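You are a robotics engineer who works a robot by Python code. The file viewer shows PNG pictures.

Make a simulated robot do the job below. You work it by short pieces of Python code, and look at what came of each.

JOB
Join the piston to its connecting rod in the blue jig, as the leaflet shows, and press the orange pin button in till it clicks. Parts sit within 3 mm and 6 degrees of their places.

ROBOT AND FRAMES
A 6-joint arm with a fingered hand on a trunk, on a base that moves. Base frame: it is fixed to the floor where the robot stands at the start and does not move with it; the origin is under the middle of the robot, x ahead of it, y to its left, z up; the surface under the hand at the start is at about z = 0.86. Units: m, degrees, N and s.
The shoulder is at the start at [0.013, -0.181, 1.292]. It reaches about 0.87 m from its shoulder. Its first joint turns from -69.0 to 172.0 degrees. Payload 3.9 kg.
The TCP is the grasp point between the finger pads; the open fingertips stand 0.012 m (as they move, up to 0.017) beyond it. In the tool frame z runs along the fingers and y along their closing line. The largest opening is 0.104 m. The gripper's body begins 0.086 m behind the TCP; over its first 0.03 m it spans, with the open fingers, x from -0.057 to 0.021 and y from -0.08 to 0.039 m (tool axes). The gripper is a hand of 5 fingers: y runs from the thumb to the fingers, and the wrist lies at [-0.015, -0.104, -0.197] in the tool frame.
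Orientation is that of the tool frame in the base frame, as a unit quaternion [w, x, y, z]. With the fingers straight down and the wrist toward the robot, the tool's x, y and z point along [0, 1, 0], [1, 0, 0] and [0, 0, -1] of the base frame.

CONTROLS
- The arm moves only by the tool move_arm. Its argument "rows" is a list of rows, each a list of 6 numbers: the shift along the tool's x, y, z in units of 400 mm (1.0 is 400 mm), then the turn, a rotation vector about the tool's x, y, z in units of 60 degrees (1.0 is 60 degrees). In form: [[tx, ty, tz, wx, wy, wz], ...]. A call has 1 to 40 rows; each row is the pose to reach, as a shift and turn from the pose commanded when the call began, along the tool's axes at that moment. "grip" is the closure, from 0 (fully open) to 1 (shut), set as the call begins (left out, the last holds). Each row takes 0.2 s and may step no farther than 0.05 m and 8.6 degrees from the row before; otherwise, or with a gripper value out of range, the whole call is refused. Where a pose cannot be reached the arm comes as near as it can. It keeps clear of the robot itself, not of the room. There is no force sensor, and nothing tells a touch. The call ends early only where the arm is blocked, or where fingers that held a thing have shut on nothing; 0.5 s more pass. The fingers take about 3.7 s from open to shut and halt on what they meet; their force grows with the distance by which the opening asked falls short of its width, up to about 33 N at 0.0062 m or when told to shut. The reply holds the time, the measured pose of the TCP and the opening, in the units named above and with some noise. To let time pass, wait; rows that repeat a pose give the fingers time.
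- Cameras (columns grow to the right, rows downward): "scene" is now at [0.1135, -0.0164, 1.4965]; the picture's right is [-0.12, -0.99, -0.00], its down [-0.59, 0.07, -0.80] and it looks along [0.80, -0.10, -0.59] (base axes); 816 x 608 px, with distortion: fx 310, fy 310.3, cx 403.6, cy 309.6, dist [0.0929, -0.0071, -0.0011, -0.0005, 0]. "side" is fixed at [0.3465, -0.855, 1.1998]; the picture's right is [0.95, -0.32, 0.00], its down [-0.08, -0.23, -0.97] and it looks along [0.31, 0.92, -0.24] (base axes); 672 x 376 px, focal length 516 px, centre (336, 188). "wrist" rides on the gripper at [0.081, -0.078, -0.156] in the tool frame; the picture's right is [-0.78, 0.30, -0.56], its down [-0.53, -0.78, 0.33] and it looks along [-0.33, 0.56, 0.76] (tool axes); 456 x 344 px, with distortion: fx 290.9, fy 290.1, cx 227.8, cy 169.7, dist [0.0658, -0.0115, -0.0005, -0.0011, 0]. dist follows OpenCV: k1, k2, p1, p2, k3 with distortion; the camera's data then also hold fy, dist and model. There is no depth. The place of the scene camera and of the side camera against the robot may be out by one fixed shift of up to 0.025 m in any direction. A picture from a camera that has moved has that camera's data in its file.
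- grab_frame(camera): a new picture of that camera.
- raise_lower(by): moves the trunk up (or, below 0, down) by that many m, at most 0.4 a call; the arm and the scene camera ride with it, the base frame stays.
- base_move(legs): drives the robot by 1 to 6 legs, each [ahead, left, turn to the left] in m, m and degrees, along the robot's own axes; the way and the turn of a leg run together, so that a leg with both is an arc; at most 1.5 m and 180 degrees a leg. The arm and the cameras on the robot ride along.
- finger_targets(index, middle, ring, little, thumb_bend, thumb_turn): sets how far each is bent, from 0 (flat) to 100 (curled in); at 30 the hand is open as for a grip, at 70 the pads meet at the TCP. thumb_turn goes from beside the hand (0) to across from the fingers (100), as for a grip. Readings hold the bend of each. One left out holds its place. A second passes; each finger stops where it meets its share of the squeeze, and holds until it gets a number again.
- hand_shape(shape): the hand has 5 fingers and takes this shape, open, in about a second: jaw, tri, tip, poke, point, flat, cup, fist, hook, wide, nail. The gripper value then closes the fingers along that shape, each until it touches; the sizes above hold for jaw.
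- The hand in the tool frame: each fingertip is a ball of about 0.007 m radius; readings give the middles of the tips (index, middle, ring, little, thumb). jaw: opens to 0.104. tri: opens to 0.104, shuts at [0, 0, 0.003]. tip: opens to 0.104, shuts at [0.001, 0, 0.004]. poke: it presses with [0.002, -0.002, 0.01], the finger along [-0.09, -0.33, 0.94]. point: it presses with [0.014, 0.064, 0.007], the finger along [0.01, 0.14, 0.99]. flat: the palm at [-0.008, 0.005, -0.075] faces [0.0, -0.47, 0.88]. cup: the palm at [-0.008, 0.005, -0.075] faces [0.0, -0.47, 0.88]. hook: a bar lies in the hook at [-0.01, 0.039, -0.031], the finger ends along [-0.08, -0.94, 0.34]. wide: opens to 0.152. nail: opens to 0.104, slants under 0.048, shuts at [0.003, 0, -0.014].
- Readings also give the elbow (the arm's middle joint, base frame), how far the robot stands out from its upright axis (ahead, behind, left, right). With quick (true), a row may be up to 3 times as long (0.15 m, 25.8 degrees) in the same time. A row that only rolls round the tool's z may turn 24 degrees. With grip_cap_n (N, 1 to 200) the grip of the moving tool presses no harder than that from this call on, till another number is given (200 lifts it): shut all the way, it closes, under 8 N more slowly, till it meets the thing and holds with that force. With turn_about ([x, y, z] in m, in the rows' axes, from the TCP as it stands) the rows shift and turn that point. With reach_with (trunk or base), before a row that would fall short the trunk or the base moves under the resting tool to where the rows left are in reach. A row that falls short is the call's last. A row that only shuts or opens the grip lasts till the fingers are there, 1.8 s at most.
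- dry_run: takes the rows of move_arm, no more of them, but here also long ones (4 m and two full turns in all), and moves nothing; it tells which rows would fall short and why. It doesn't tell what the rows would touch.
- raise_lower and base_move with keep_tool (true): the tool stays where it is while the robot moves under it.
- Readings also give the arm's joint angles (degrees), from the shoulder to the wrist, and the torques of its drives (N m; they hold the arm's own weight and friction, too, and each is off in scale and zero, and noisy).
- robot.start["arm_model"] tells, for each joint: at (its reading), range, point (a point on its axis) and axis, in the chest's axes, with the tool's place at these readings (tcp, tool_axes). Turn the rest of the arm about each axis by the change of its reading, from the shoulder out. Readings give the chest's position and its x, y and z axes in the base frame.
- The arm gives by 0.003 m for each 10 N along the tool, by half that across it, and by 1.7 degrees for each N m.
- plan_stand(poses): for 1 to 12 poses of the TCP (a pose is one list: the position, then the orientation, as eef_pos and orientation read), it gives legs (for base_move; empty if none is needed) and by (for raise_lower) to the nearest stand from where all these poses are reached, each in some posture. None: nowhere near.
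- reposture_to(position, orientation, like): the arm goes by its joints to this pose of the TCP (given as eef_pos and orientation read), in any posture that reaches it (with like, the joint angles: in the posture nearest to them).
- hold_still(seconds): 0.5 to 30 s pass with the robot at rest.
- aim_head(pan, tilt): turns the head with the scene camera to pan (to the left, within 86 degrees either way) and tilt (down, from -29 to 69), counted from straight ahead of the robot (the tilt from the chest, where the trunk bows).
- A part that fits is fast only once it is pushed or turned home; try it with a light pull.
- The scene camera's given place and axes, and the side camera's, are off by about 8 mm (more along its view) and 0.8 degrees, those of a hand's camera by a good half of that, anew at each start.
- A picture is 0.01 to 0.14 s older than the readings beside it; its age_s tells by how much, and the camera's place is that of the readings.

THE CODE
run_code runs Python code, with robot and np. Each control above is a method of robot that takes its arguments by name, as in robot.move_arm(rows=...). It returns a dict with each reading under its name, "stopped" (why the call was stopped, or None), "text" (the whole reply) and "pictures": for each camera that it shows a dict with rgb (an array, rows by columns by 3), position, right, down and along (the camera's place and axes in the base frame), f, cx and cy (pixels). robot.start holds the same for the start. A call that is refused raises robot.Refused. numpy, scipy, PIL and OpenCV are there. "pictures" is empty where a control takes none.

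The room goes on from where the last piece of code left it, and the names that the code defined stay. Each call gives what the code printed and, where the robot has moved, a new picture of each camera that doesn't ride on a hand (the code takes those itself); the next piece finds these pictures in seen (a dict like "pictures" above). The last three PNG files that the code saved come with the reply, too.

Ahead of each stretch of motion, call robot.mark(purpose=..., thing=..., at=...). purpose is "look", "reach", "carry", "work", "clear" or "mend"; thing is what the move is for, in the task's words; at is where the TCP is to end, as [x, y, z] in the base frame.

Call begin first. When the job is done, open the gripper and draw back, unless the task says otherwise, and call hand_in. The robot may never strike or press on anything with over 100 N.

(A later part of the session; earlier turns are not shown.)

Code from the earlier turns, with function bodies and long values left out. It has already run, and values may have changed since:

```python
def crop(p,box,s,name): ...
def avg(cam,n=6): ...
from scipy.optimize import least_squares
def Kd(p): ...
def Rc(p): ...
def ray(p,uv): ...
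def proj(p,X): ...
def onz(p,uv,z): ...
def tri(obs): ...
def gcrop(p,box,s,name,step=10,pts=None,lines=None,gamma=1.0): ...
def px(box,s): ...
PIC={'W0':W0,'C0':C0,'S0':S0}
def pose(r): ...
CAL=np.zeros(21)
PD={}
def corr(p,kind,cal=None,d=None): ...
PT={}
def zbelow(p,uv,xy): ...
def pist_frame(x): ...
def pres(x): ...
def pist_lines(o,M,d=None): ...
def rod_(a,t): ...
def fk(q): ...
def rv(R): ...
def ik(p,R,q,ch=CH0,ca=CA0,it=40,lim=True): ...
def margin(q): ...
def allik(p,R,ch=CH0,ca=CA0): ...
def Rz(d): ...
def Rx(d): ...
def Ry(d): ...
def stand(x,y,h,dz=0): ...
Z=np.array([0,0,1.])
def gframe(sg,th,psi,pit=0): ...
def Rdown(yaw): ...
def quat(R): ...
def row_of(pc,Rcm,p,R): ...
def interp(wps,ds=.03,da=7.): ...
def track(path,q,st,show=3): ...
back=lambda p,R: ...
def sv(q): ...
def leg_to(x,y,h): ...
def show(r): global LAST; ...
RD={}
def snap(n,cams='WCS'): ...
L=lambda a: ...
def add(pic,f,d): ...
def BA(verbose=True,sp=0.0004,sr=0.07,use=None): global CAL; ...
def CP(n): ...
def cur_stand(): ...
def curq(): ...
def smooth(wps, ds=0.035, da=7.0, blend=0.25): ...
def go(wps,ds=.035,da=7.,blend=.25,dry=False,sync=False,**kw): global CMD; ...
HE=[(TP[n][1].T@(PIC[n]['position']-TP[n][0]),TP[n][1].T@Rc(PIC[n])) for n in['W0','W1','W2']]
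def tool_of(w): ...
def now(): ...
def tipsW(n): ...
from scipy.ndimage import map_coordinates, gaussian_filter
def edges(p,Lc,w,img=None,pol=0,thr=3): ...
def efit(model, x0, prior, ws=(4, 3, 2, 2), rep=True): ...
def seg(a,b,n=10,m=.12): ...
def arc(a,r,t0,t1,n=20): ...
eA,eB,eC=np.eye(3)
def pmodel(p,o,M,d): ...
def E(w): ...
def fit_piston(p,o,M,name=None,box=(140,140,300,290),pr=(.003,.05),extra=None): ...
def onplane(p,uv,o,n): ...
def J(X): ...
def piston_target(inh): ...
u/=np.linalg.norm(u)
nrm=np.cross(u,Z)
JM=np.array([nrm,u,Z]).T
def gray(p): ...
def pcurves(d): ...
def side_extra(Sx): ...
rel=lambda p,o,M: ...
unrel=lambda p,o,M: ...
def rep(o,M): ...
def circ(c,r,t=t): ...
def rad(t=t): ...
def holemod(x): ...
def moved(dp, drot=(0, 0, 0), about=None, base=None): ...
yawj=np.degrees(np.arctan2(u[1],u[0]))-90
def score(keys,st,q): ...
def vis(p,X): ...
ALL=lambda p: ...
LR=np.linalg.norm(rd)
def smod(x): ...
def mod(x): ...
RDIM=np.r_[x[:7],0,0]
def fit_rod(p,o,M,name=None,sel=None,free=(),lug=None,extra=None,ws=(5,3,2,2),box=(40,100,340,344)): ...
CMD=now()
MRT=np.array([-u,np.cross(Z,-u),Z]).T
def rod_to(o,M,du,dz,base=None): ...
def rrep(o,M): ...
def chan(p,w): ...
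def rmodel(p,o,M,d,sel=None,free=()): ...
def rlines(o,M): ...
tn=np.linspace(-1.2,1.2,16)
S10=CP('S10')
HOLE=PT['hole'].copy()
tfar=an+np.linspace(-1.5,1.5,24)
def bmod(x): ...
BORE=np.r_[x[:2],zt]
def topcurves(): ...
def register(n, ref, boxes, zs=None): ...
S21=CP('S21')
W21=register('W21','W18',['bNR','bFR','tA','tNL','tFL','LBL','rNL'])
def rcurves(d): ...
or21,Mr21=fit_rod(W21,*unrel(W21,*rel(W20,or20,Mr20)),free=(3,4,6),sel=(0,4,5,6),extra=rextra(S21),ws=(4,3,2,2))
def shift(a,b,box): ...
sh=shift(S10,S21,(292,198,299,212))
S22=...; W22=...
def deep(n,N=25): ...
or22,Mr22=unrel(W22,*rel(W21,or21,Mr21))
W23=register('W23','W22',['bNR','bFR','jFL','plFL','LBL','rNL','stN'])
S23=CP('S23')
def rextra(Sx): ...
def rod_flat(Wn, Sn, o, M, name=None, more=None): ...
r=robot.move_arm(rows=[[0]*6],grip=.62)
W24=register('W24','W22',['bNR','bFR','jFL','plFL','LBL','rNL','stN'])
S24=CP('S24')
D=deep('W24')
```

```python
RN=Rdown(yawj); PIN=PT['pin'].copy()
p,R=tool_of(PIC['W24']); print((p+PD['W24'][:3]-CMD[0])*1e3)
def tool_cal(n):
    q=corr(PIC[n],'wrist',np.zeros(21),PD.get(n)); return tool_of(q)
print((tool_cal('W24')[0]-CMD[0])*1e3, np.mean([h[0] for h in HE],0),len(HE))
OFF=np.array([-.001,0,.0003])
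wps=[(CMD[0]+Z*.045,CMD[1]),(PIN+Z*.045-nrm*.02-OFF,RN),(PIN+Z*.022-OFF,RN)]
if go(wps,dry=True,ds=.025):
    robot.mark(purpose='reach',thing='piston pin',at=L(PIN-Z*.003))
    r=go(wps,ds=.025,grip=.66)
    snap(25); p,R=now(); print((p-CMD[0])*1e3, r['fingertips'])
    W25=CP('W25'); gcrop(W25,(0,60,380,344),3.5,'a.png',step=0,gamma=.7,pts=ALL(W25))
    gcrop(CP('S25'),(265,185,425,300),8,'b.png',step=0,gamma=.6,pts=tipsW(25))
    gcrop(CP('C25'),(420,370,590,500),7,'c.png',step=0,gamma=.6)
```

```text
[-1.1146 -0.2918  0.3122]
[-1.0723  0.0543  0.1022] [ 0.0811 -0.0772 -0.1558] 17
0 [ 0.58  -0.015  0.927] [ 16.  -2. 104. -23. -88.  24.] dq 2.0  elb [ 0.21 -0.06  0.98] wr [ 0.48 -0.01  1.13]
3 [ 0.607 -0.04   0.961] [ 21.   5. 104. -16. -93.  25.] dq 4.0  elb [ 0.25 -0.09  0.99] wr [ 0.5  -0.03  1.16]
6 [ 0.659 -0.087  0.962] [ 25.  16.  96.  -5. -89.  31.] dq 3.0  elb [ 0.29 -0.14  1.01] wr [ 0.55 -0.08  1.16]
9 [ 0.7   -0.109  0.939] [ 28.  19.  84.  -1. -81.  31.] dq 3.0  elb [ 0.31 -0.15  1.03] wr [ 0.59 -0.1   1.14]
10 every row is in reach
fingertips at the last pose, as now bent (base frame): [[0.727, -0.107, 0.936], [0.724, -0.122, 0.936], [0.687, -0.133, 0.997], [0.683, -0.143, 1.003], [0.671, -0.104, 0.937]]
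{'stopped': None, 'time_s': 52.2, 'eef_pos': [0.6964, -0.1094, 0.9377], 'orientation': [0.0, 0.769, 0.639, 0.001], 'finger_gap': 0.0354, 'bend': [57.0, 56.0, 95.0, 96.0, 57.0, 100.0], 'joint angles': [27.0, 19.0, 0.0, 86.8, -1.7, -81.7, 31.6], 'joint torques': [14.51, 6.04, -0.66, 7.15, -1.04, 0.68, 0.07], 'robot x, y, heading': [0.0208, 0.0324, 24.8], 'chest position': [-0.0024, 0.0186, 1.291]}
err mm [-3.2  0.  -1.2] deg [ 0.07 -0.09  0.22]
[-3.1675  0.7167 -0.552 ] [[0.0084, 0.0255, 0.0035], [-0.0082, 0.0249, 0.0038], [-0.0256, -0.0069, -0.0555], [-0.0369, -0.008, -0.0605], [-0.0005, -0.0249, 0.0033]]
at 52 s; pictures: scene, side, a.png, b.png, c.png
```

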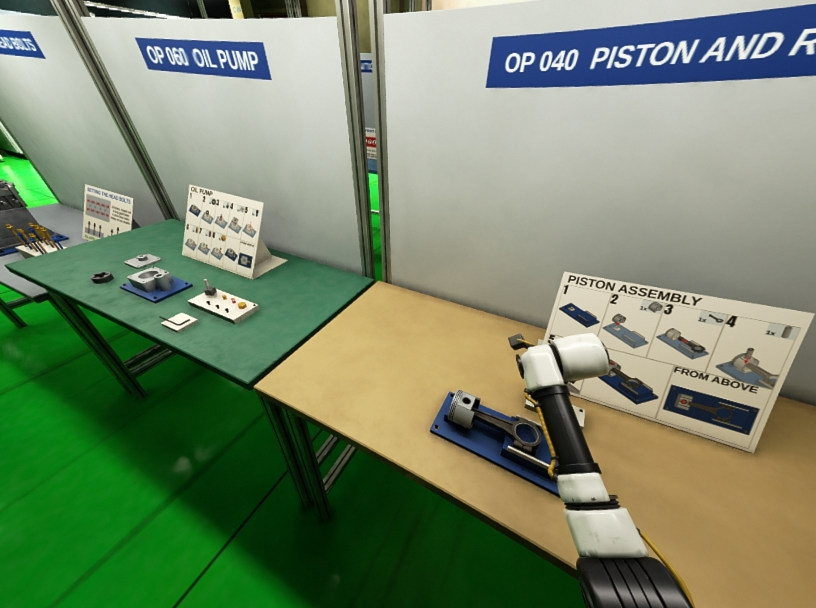

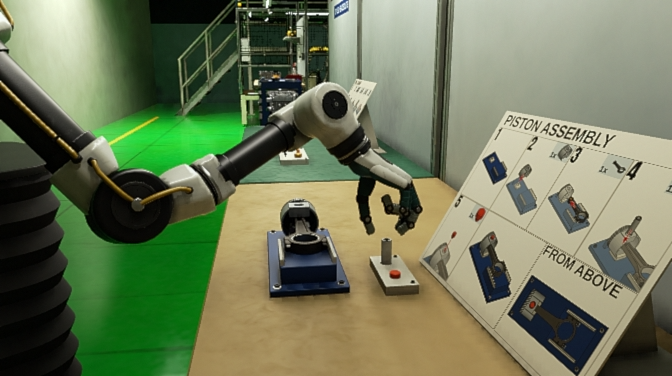

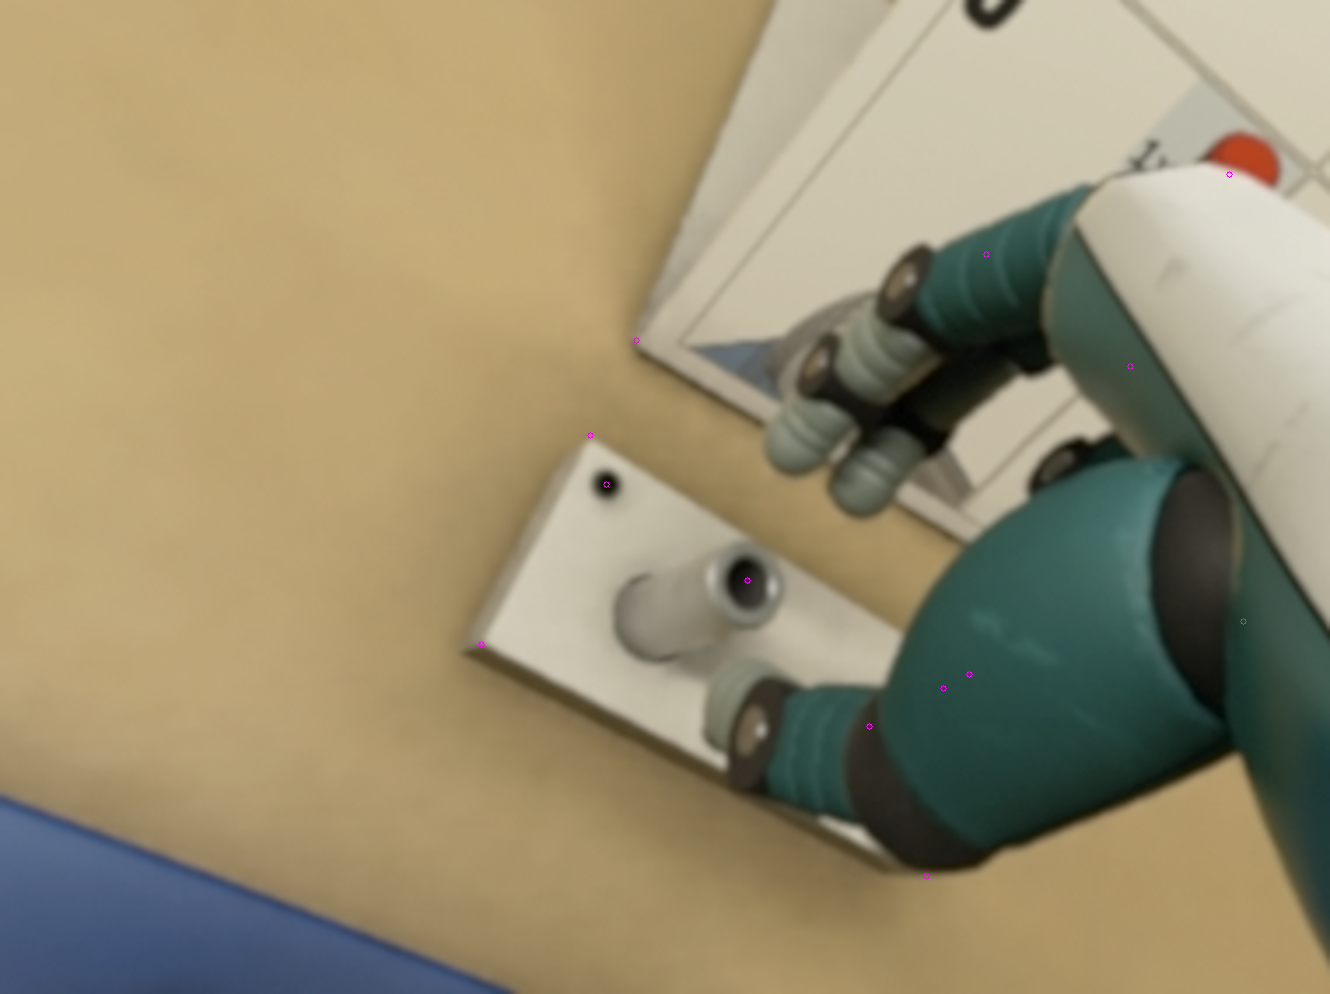

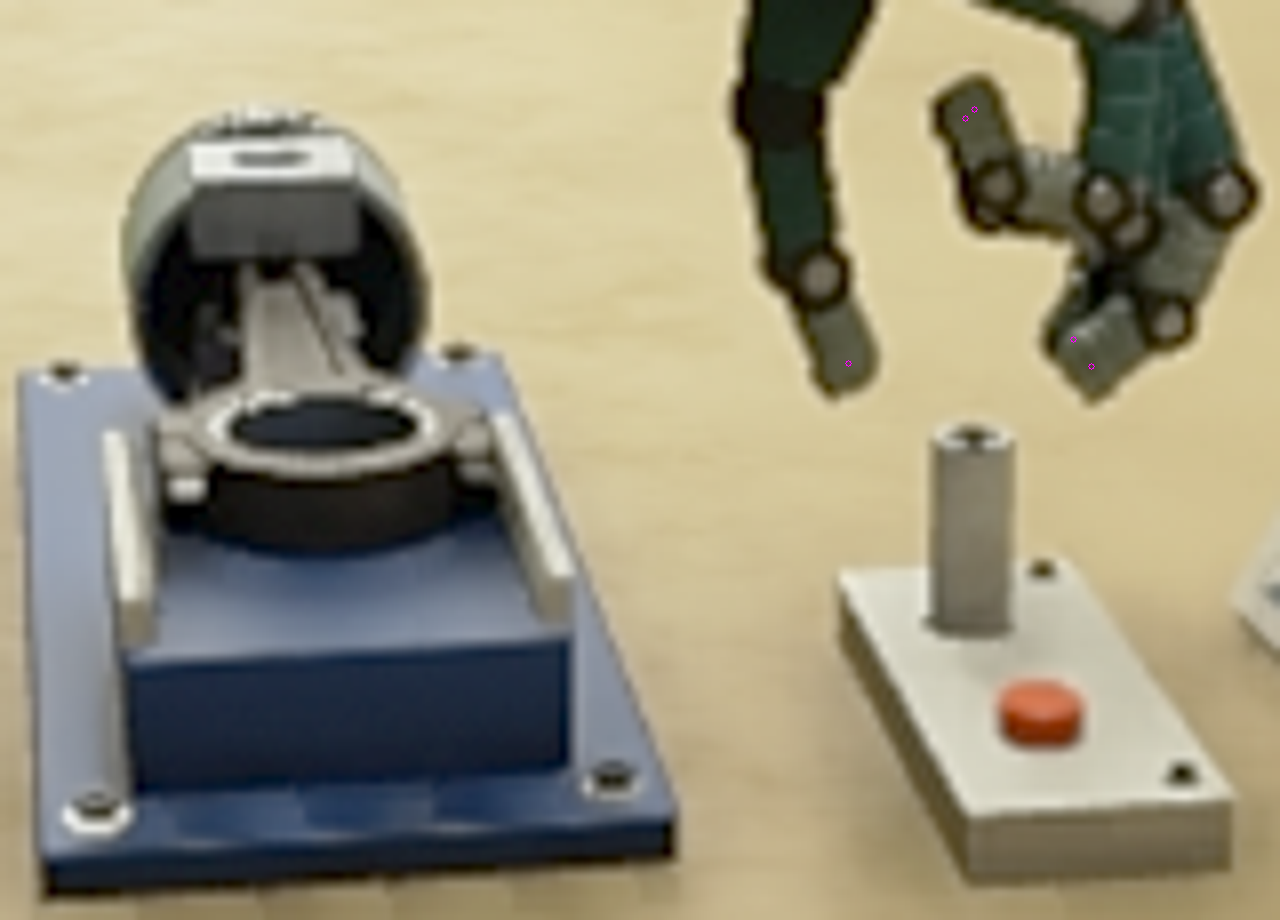

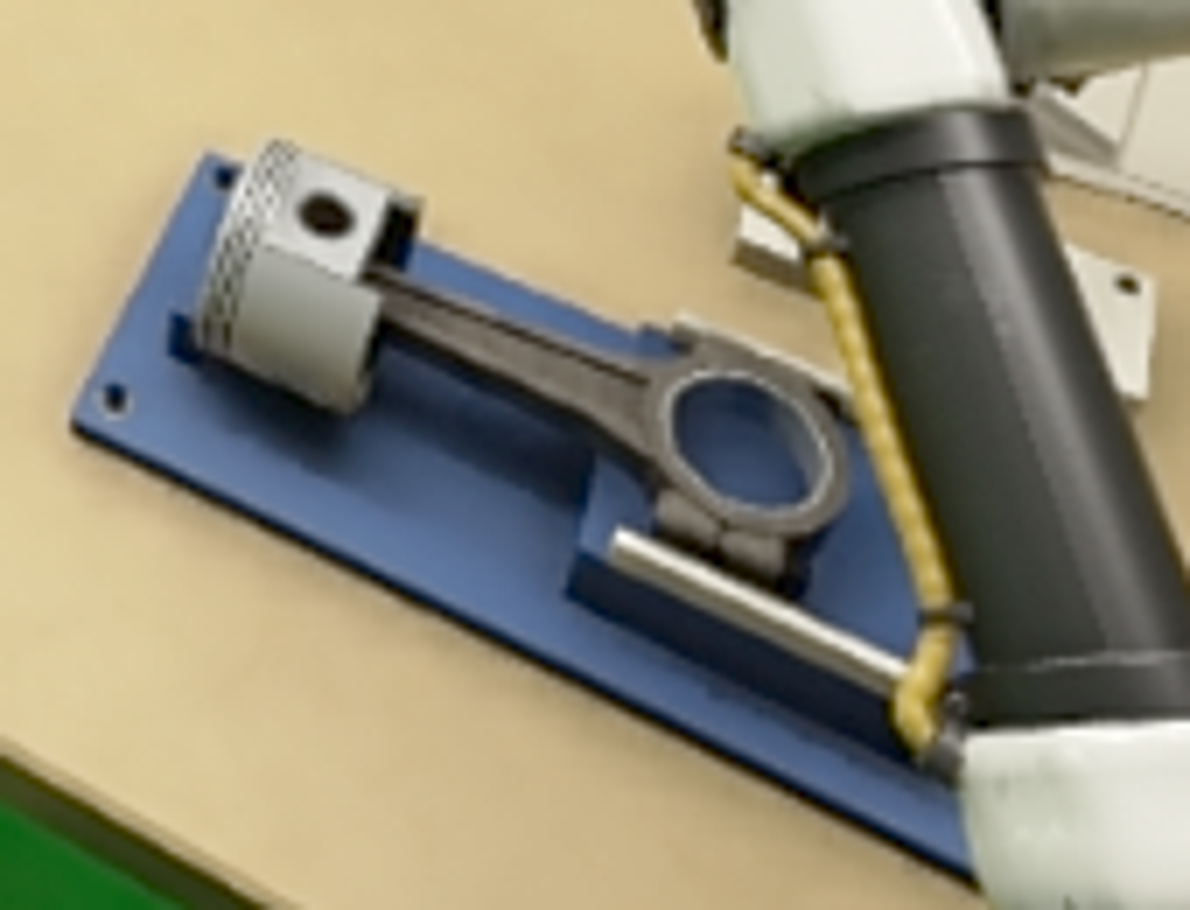

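```python
f=px((0,60),3.5)
add('W25',f,dict(pin=(746,582),tA=(607,484),tNL=(479,646),tFL=(590,436),LBL=(636,342)))
t25=tipsW(25); s8=px((265,185),8)
BA(False,sp=.0007,sr=.1); W25=CP('W25'); PIN=PT['pin'].copy(); print(PIN,PD['W25']*1e3,CAL[:6]*1e3,PT['hole'])
p,R=tool_cal('W25'); tp=p+np.array(RD[25]['fingertips'])@R.T
print('tips wrist',proj(W25,tp[:2]),f(797,441),f(862,485),'side',proj(S10,tp[[1,4]]),s8(1092,364),s8(845,362))
print('pin in tool',R.T@(PIN-p)*1e3)
def cyl(p,a,b,r,n=12):
    # silhouette lines of a cylinder and their outward directions
    ax=(b-a)/np.linalg.norm(b-a); v=p['position']-a; v=v-ax*(v@ax); d=np.linalg.norm(v); v/=d; s=np.cross(ax,v); out=[]
    for sg in(1,-1):
        o=v*r/d+sg*s*np.sqrt(1-(r/d)**2); out.append((seg(a+o*r,b+o*r,n,0),o))
    return out
def mod(x):
    top=PIN+x[:3]; ax=np.array([x[3],x[4],-1.]); out=[]
    for n in['W3','W2','W17','S10']:
        pp_=CP(n); out+=[(pp_,P,o,None) for P,o in cyl(pp_,top+ax*.029,top+ax*.039,x[5],6)]
        out+=[(pp_,P,-o,chan(pp_,[-1,0,1])) for P,o in cyl(pp_,top+ax*.004,top+ax*.018,x[5],6)] if n!='W17' else []
    out+=[(CP(n),circ(top,x[6]),rad(),None) for n in['W25','W9']]
    return out
x=efit(mod,[0,0,0,0,0,.0083,.005],[.001,.001,.0005,.03,.03,.002,.002],ws=(2,2)); print(x); RPIN=x[5]
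d=PIN-Z*.0035-p; print(d*1e3)
r=go([(CMD[0]+d*[1,1,.35],CMD[1]),(CMD[0]+d,CMD[1])],ds=.012)
snap(26); W26=register('W26','W25',['tA','tNL','tFL','LBL','pin']); p,R=tool_cal('W26'); print('pin in tool',R.T@(PIN-p)*1e3)
gcrop(W26,(120,120,320,320),5,'a.png',step=0,gamma=.7,pts=ALL(W26))
gcrop(CP('S26'),(350,200,430,290),11,'b.png',step=0,gamma=.6)
```

```text
[ 0.6986 -0.1094  0.9171] [ 0.2488 -0.0838 -0.0673  0.0419 -0.0779  0.5152] [-1.8376  2.8552  2.9062  6.1824  2.2045 -7.0287] [0.5925 0.0631 0.8816]
tips wrist [[227.4921 184.6308]
 [245.1649 197.7927]] (227.21428571428572, 185.5) (245.78571428571428, 198.07142857142858) side [[401.0013 230.2519]
 [370.6355 229.9638]] (401.0, 230.0) (370.125, 229.75)
pin in tool [-0.3052  1.8635 21.1101]
edge res [(6, -0.01), (6, 0.05), (6, 0.11), (6, 0.26), (6, -0.14), (6, -0.08), (6, 0.18), (4, -0.22), (6, 0.41), (4, -1.65), (6, -0.07), (6, 0.09), (6, 0.14), (6, 0.09), (40, 0.07), (40, 0.01)]
sd [0.0001 0.0001 0.0002 0.0059 0.0079 0.0001 0.    ]
[-0.0001 -0.0002  0.0001 -0.0017 -0.0038  0.0085  0.0051]
[  1.8109  -0.6496 -24.6069]
{'stopped': None, 'time_s': 53.4, 'eef_pos': [0.7018, -0.1106, 0.9142], 'orientation': [0.0, 0.769, 0.639, 0.002], 'finger_gap': 0.0354, 'bend': [57.0, 56.0, 95.0, 96.0, 57.0, 100.0], 'joint angles': [26.6, 18.4, 0.0, 82.5, -2.3, -77.0, 31.9], 'joint torques': [14.21, 6.41, -0.92, 6.16, -0.87, 0.8, 0.13], 'robot x, y, heading': [0.0208, 0.0323, 24.8], 'chest position': [-0.0025, 0.0186, 1.291]}
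err mm [ 0.4 -0.5 -0.1] deg [ 0.15 -0.18  0.22]
W26 reg ['tA', 'tNL', 'tFL', 'LBL', 'pin'] [ 0.52  0.5  -0.31  0.31 -0.19  0.08] res [-0.   0.1  0.  -0.  -0.  -0.   0.1  0.  -0.1 -0.1]
pin in tool [-0.243  -4.0285 -3.7056]
at 53 s; pictures: scene, side, a.png, b.png
```

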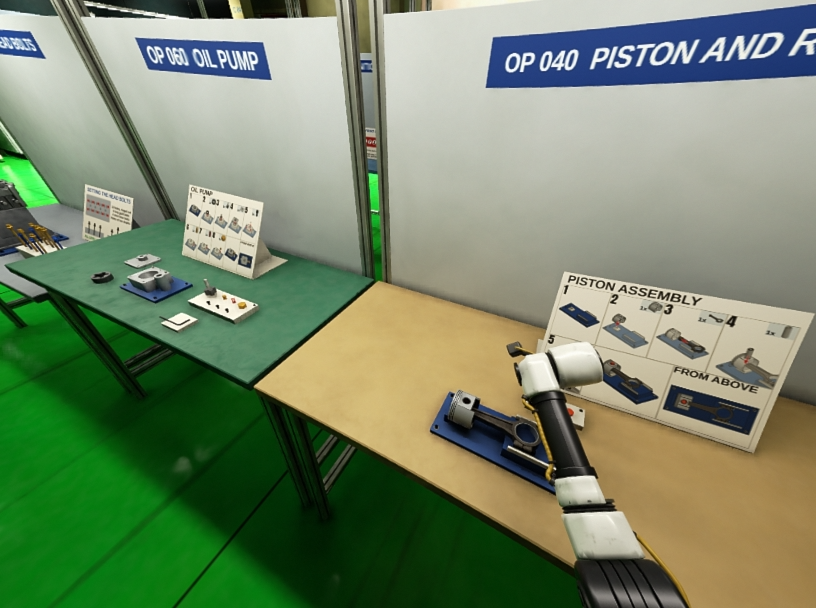

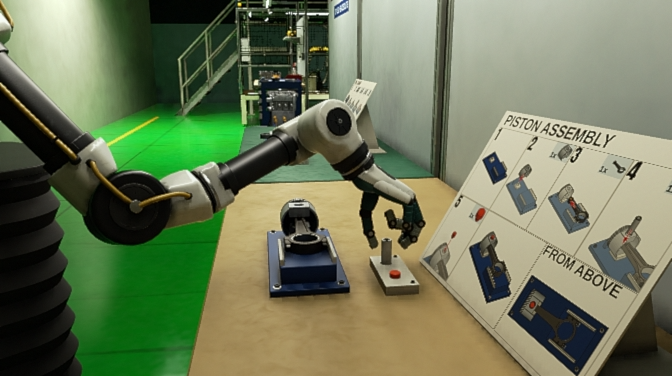

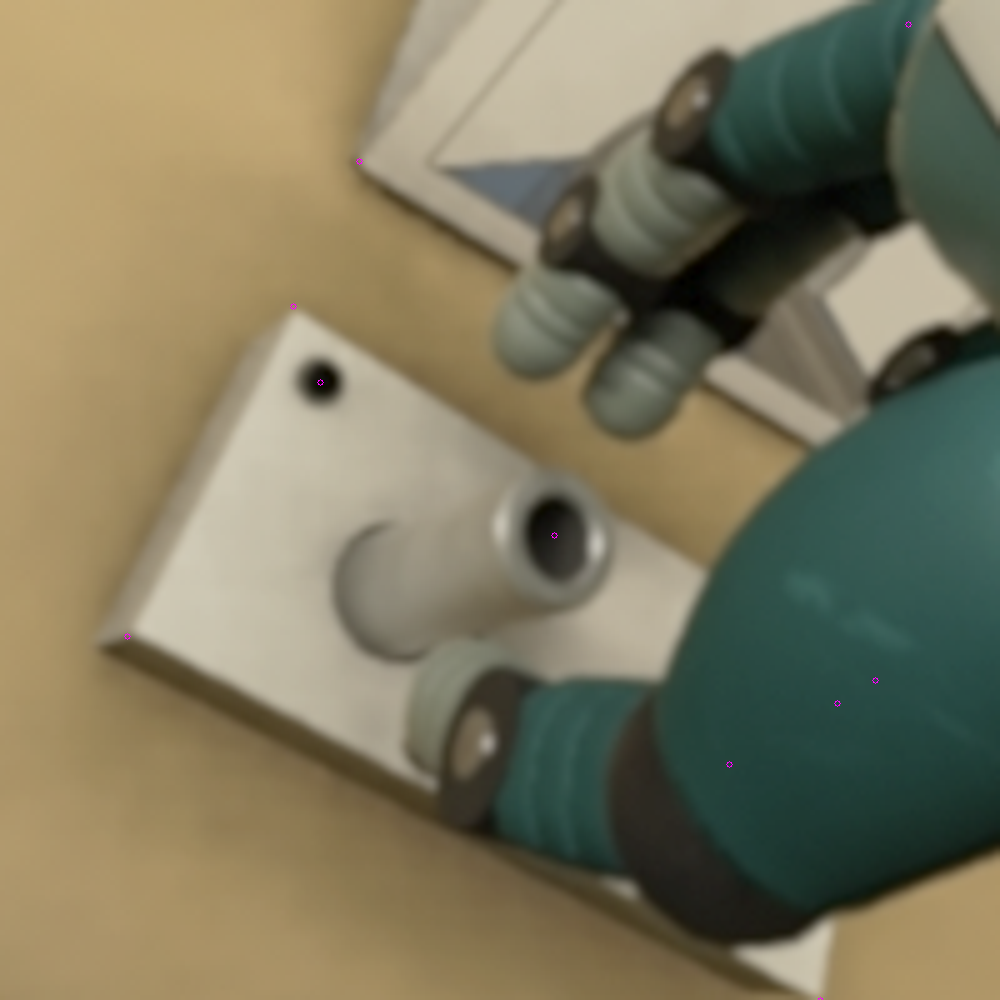

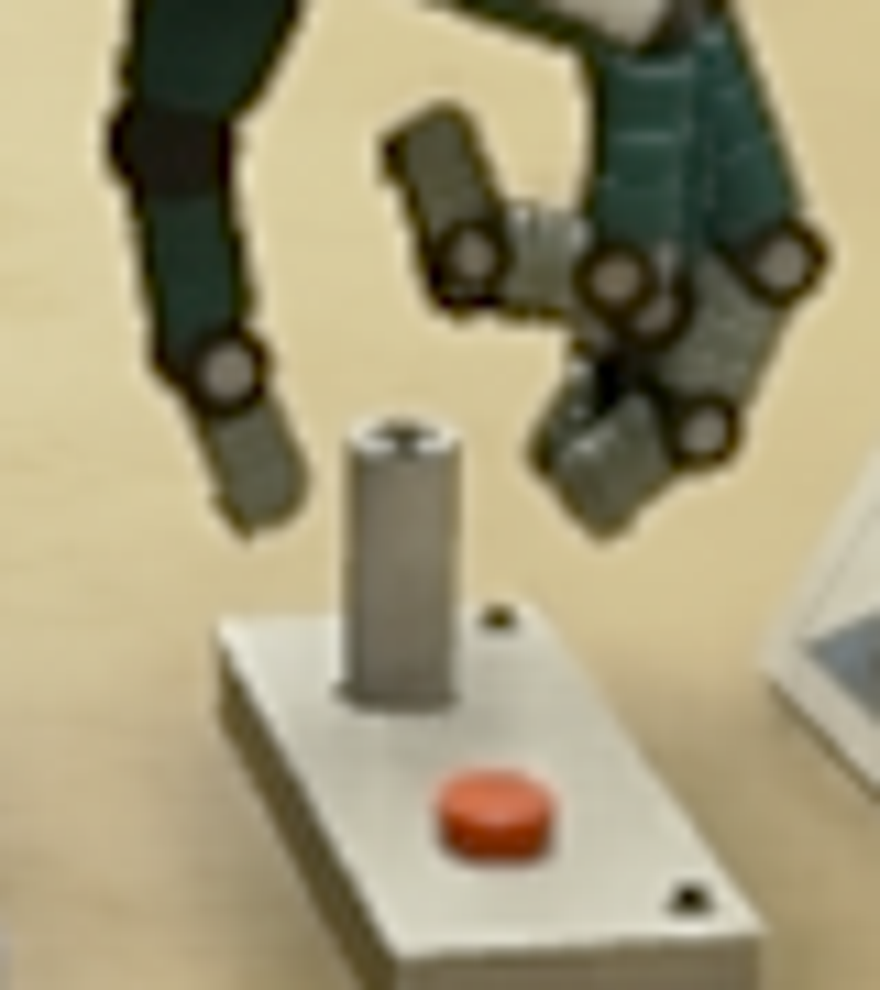

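```python
r=go([moved((-4,-.2,0))],ds=.003)
snap(27,'W'); W27=register('W27','W25',['tA','tNL','tFL','LBL','pin']); p,R=tool_cal('W27'); e=R.T@(PIN-p)*1e3; print('pin in tool',e)
if abs(e[1])<1.8 and abs(e[0])<1.2:
    r=robot.move_arm(rows=[[0]*6],grip=1.0,grip_cap_n=12); show(r); print(r['fingertips'])
    snap(28); W28=register('W28','W25',['tA','tNL','tFL','LBL']); p,R=tool_cal('W28'); print('old pin place in tool',R.T@(PIN-p)*1e3)
    gcrop(W28,(120,120,320,320),5,'a.png',step=0,gamma=.7,pts=ALL(W28))
    gcrop(CP('S28'),(350,200,430,290),11,'b.png',step=0,gamma=.6)
```

```text
{'stopped': None, 'time_s': 54.3, 'eef_pos': [0.698, -0.1082, 0.9149], 'orientation': [0.0, 0.769, 0.639, 0.002], 'finger_gap': 0.0354, 'bend': [57.0, 56.0, 95.0, 96.0, 57.0, 100.0], 'joint angles': [25.8, 18.4, 0.0, 84.1, -2.5, -77.8, 32.2], 'joint torques': [14.52, 5.51, -0.87, 6.69, -1.08, 0.65, 0.01], 'robot x, y, heading': [0.0208, 0.0323, 24.8], 'chest position': [-0.0026, 0.0186, 1.291]}
err mm [0.5 1.3 0.6] deg [ 0.15 -0.18  0.22]
W27 reg ['tA', 'tNL', 'tFL', 'LBL', 'pin'] [ 0.84 -0.33 -0.44 -0.13 -0.63 -0.06] res [-0.   0.1  0.2 -0.2  0.1  0.1 -0.  -0.1 -0.2  0.1]
pin in tool [-0.1776  1.0402 -2.1869]
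{'stopped': None, 'time_s': 56.3, 'eef_pos': [0.698, -0.1081, 0.9147], 'orientation': [0.0, 0.769, 0.639, 0.002], 'finger_gap': 0.0125, 'bend': [66.0, 65.0, 98.0, 99.0, 66.0, 100.0], 'joint angles': [25.8, 18.4, 0.0, 84.0, -2.5, -77.8, 32.2], 'joint torques': [14.31, 6.24, -1.15, 7.6, -1.06, 0.74, 0.03], 'robot x, y, heading': [0.0208, 0.0323, 24.8], 'chest position': [-0.0025, 0.0186, 1.291]}
[[0.0095, 0.0121, 0.0032], [-0.0089, 0.0146, 0.0042], [-0.0246, -0.007, -0.0597], [-0.0362, -0.0085, -0.0666], [-0.0004, -0.0127, 0.0026]]
W28 reg ['tA', 'tNL', 'tFL', 'LBL'] [ 0.9  -0.25 -0.17 -0.03 -0.21  0.28] res [-0.1  0.1  0.1 -0.2  0.1  0.1 -0.2 -0. ]
old pin place in tool [-0.2871  1.0954 -2.1846]
at 56 s; pictures: scene, side, a.png, b.png
```

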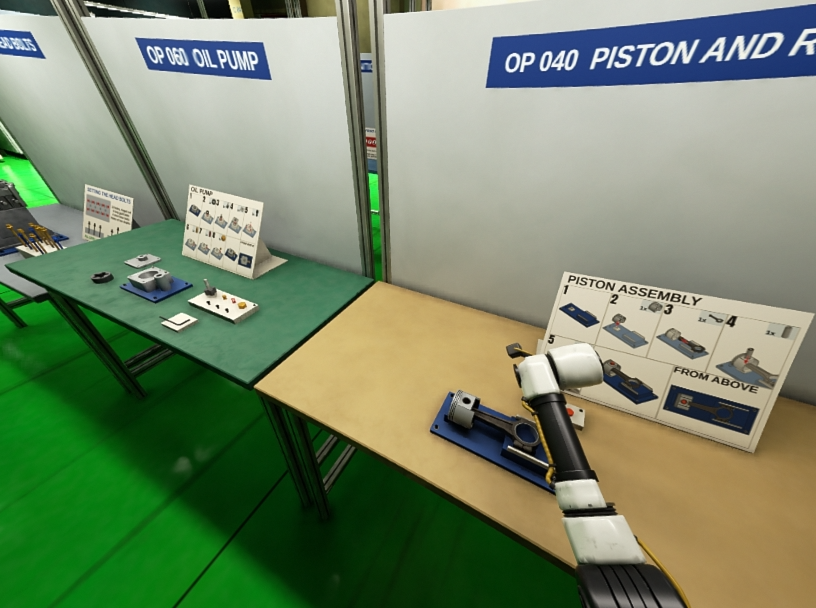

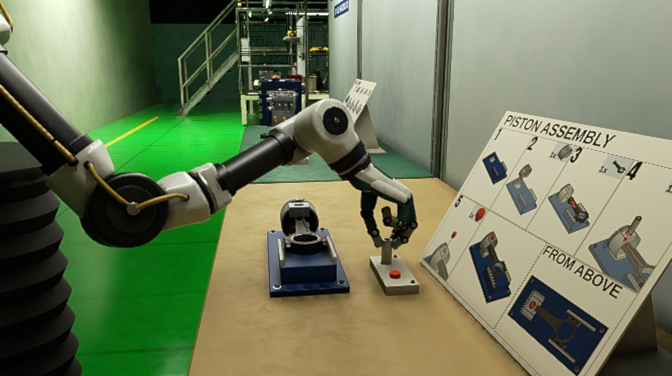

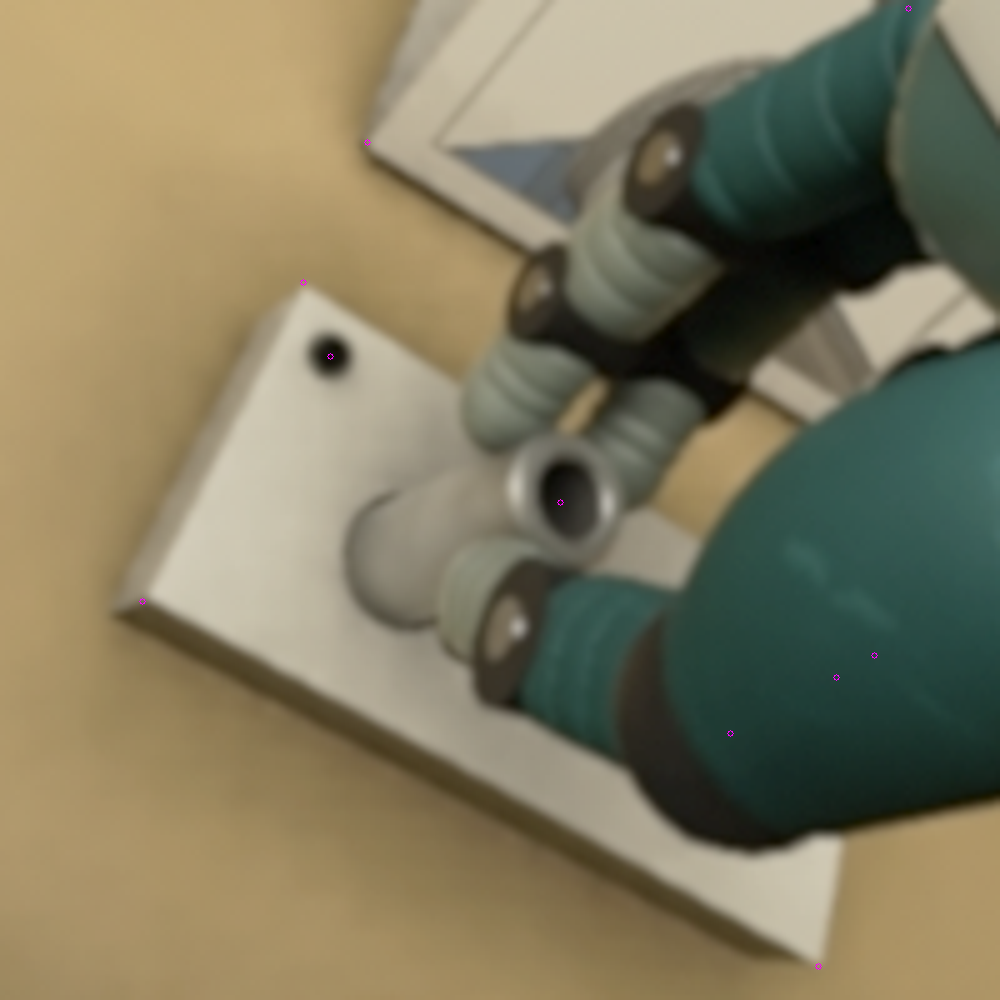

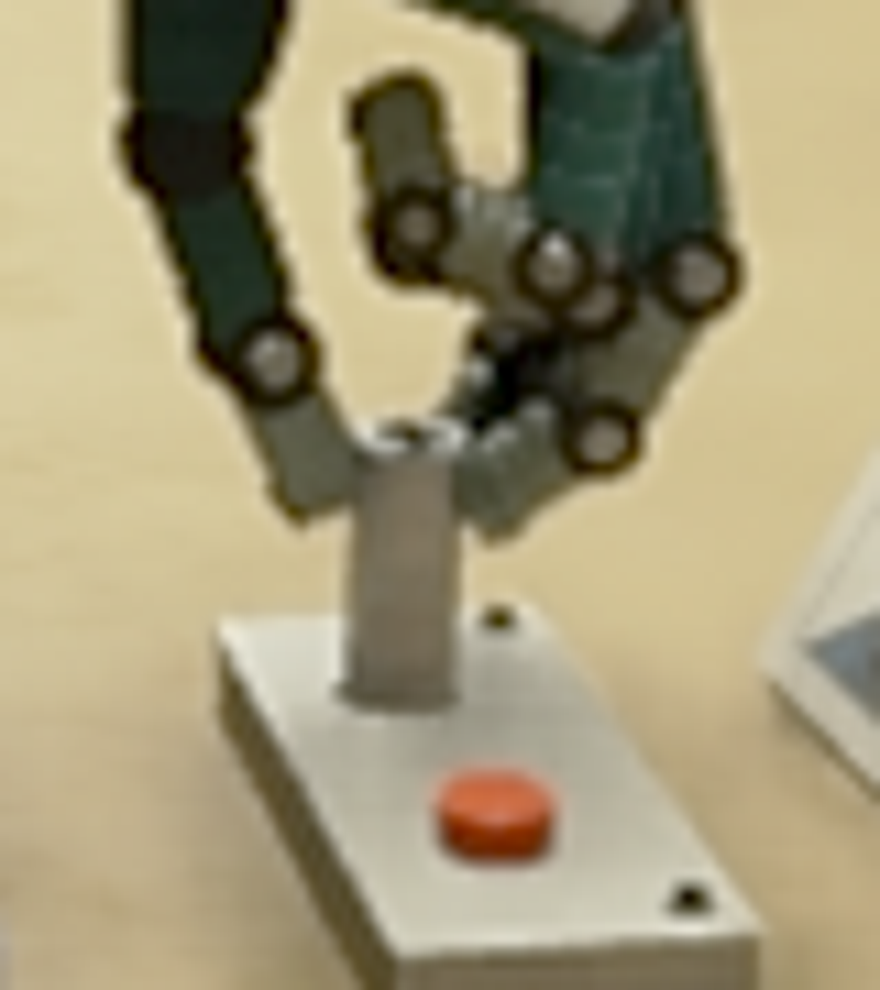

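```python
robot.mark(purpose='carry',thing='piston pin',at=L(BORE+Z*.055))
r=go([moved((0,0,30))],ds=.007); print(r['fingertips'])
snap(29); W29=register('W29','W25',['tA','tNL','tFL','LBL']); S29=CP('S29')
gcrop(W29,(160,160,300,300),7,'a.png',step=0,gamma=.8)
gcrop(S29,(350,190,430,280),11,'b.png',step=0,gamma=.6)
```

```text
{'stopped': None, 'time_s': 57.9, 'eef_pos': [0.6956, -0.1094, 0.9447], 'orientation': [0.0, 0.769, 0.639, 0.002], 'finger_gap': 0.0101, 'bend': [66.0, 65.0, 100.0, 100.0, 66.0, 100.0], 'joint angles': [27.4, 19.2, 0.0, 87.4, -1.6, -82.6, 31.4], 'joint torques': [15.0, 6.93, -0.73, 6.27, -0.98, 0.66, 0.04], 'robot x, y, heading': [0.0208, 0.0323, 24.8], 'chest position': [-0.0023, 0.0186, 1.291]}
err mm [-1.9  0.1  0.4] deg [ 0.15 -0.18  0.22]
[[0.0078, 0.012, 0.0045], [-0.0096, 0.0127, 0.0046], [-0.0263, -0.0039, -0.0662], [-0.0368, -0.0056, -0.0702], [-0.0004, -0.0127, 0.0026]]
W29 reg ['tA', 'tNL', 'tFL', 'LBL'] [-0.02 -0.73  0.45 -0.7  -0.25 -0.2 ] res [ 0.2  0.1 -0.   0.  -0.  -0.   0.  -0.1]
at 58 s; pictures: scene, side, a.png, b.png
```

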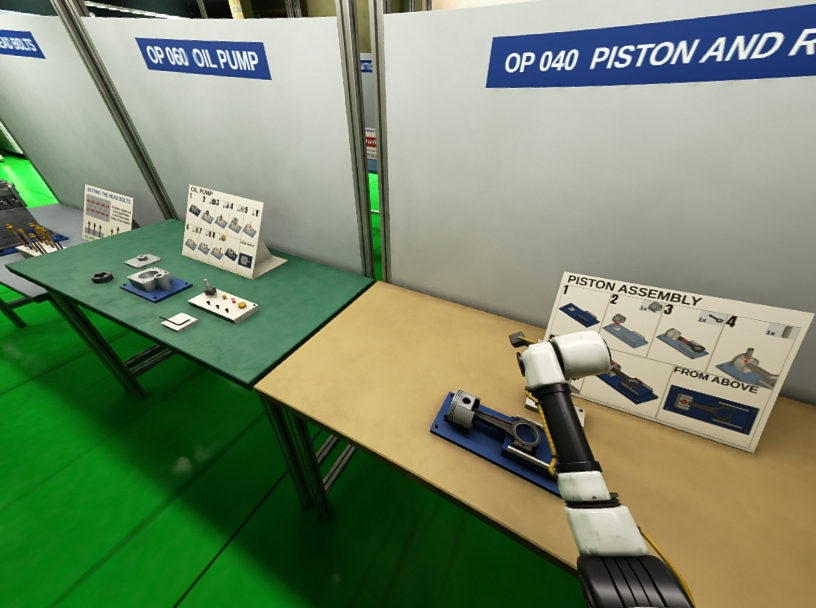

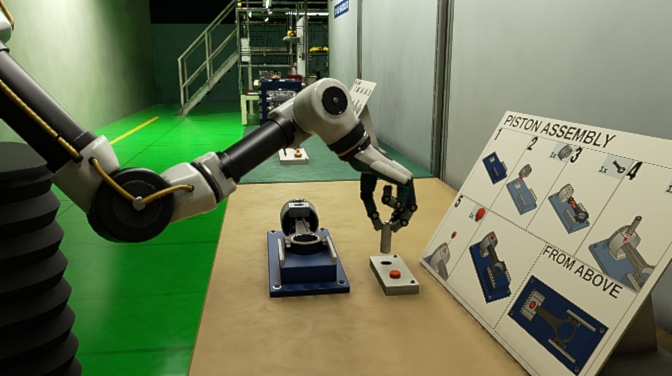

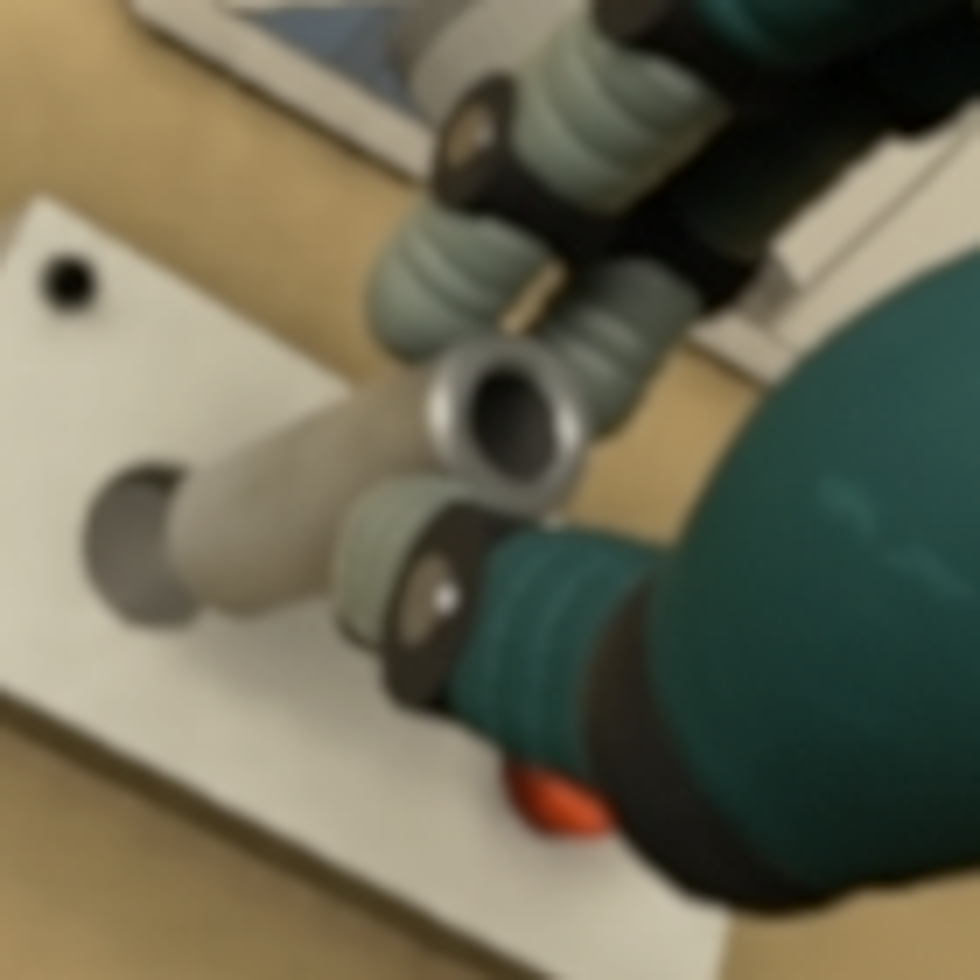

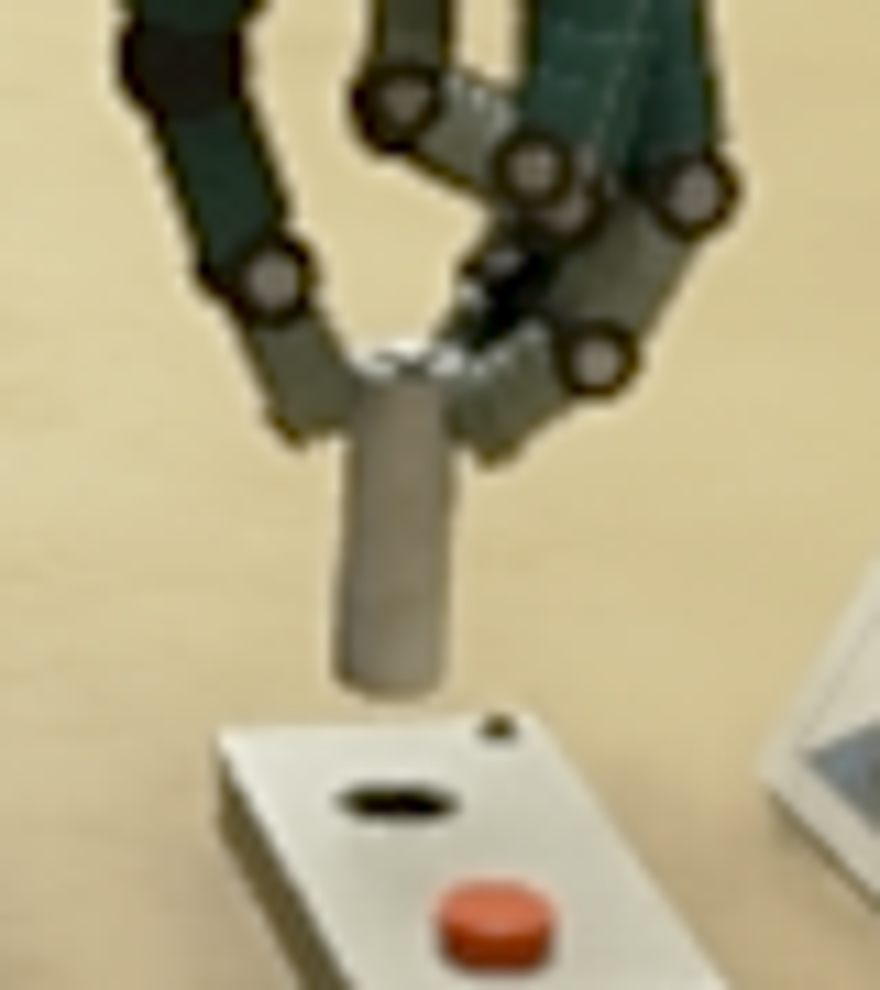

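```python
def ring(c,ax,r,d0,t):
    e1=d0-ax*(d0@ax); e1/=np.linalg.norm(e1); e2=np.cross(ax,e1); D=np.cos(t)[:,None]*e1+np.sin(t)[:,None]*e2; return c+r*D,D
tt=np.linspace(0,2*np.pi,30)
def pinmodel(Wn,Sn,top,bot,opt):
    ax=(bot-top)/np.linalg.norm(bot-top); out=[]
    P,D=ring(top,ax,.0051,nrm,tt); out.append((Wn,P,D,None))
    if opt.get('warc') is not None:
        for t0,t1,ch in opt['warc']:
            P,D=ring(bot-ax*.0008,ax,RPIN,Wn['position']-bot,np.linspace(t0,t1,10)); out.append((Wn,P,None,chan(Wn,ch) if ch else None))
    if opt.get('wside'):
        a,b,ch=opt['wside']; 
        for P,o in cyl(Wn,top+ax*a,top+ax*b,RPIN,8):
            if o@(nrm+u)>0: out.append((Wn,P,None,chan(Wn,ch) if ch else None))
    a,b=opt.get('sside',(.018,.048))
    out+=[(Sn,P,o,chan(Sn,[.6,.4,0])) for P,o in cyl(Sn,top+ax*a,top+ax*b,RPIN,14)]
    if opt.get('sarc',True):
        P,D=ring(bot-ax*.0008,ax,RPIN,Sn['position']-bot,np.linspace(-.7,.7,8)); out.append((Sn,P,D,chan(Sn,[.6,.4,0])))
    return out
def fit_pin(Wn,Sn,top,bot,opt,Lp=None,names=None,pz=.002,wbox=(160,160,300,300)):
    def tb(x):
        t_=top+x[:3]; b_=bot+x[3:]
        if Lp: b_=t_+(b_-t_)*Lp/np.linalg.norm(b_-t_)
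        return t_,b_
    x=efit(lambda x:pinmodel(Wn,Sn,*tb(x),opt),np.zeros(6),[.002,.002,pz,.003,.003,.003],ws=(3,2,2)); t_,b_=tb(x); ax=(b_-t_)/np.linalg.norm(b_-t_)
    print('top',J(t_).round(1),'bot',J(b_).round(1),'L',round(np.linalg.norm(b_-t_)*1e3,1),'lean of bottom (n,u) deg',np.degrees(ax@JM[:,:2]).round(1))
    if names:
        m=pinmodel(Wn,Sn,t_,b_,opt); gcrop(Wn,wbox,7,names[0],step=0,gamma=.7,lines=[a[1] for a in m if a[0] is Wn],pts=ALL(Wn))
        c=proj(Sn,b_)[0].astype(int); gcrop(Sn,(c[0]-35,c[1]-50,c[0]+35,c[1]+25),13,names[1],step=0,gamma=.6,lines=[a[1] for a in m if a[0] is Sn])
    return t_,b_
f=px((160,160),7); s11=px((350,190),11)
top=tri([(W29,np.array(f(511,423))),(S29,np.array(s11(403,362)))]); print(top); top=top[0]
bot=tri([(W29,np.array(f(235,538))),(S29,np.array(s11(388,682)))]); print(bot); bot=bot[0]
top,bot=fit_pin(W29,S29,top,bot,dict(warc=[(-1.2,-.2,None),(.5,1.3,None)],wside=(.022,.045,None)),names=('a.png','b.png'))
LP=np.linalg.norm(top-bot)
p,R=tool_cal('W29'); print(R.T@(top-p)*1e3,R.T@(bot-p)*1e3)
ax=(bot-top)/LP; w_=np.cross(ax,-Z); Q=E(w_); print(np.degrees(w_)@JM)
tgt=(BORE+Z*.012+Q@(p-bot),Q@CMD[1])
wps=[(CMD[0]+Z*.05+(tgt[0]-CMD[0])*[.2,.2,0],CMD[1]),(tgt[0]+Z*.016-u*.015,tgt[1]),tgt]
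go(wps,dry=True,ds=.025)
```

```text
(array([ 0.6978, -0.1097,  0.947 ]), [array([-0.1,  0.2]), array([ 0.1, -0. ])])
(array([ 0.6961, -0.1096,  0.8955]), [array([ 0.2, -0.3]), array([-0.1,  0.1])])
edge res [(28, 0.08), (5, 0.1), (10, -0.05), (8, 0.03), (14, -0.06), (14, 0.18), (8, -0.02)]
sd [0.0003 0.0004 0.0006 0.0002 0.0002 0.0003]
top [ 136.3 -150.8   64.8] bot [ 133.9 -150.3   13.3] L 51.5 lean of bottom (n,u) deg [-2.7  0.5]
[-1.4182  1.6927 -1.9201] [-0.9295 -0.8801 49.5423]
[-0.5165 -2.7395  0.    ]
0 [ 0.693 -0.103  0.954] [ 28.  18.  88.  -2. -84.  31.] dq 1.0  elb [ 0.31 -0.15  1.03] wr [ 0.59 -0.1   1.15]
3 [ 0.665 -0.058  0.997] [ 31.  11.  95. -10. -94.  29.] dq 3.0  elb [ 0.3  -0.11  1.02] wr [ 0.56 -0.05  1.19]
6 [0.624 0.    1.009] [ 30.  -2. 100. -23. -96.  26.] dq 5.0  elb [ 0.27 -0.04  1.02] wr [0.51 0.01 1.2 ]
9 [0.59  0.057 1.011] [ 28. -15. 101. -37. -93.  25.] dq 4.0  elb [0.23 0.02 1.02] wr [0.48 0.07 1.2 ]
10 [0.591 0.065 1.003] [ 28. -15.  99. -38. -91.  26.] dq 2.0  elb [0.23 0.03 1.02] wr [0.48 0.07 1.19]
11 would fall short: row 10, 11 (row 10: the arm would meet the robot's body; short by 0.014 m and 0.0 degrees; another posture of the arm reaches the last pose; with reach_with the robot looks for a place from which the rows are in reach)
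fingertips at the last pose, as now bent (base frame): [[0.604, 0.071, 1.0], [0.601, 0.054, 1.0], [0.578, 0.043, 1.07], [0.575, 0.031, 1.074], [0.579, 0.068, 1.0]]
at 58 s; pictures: scene, side, a.png, b.png
```

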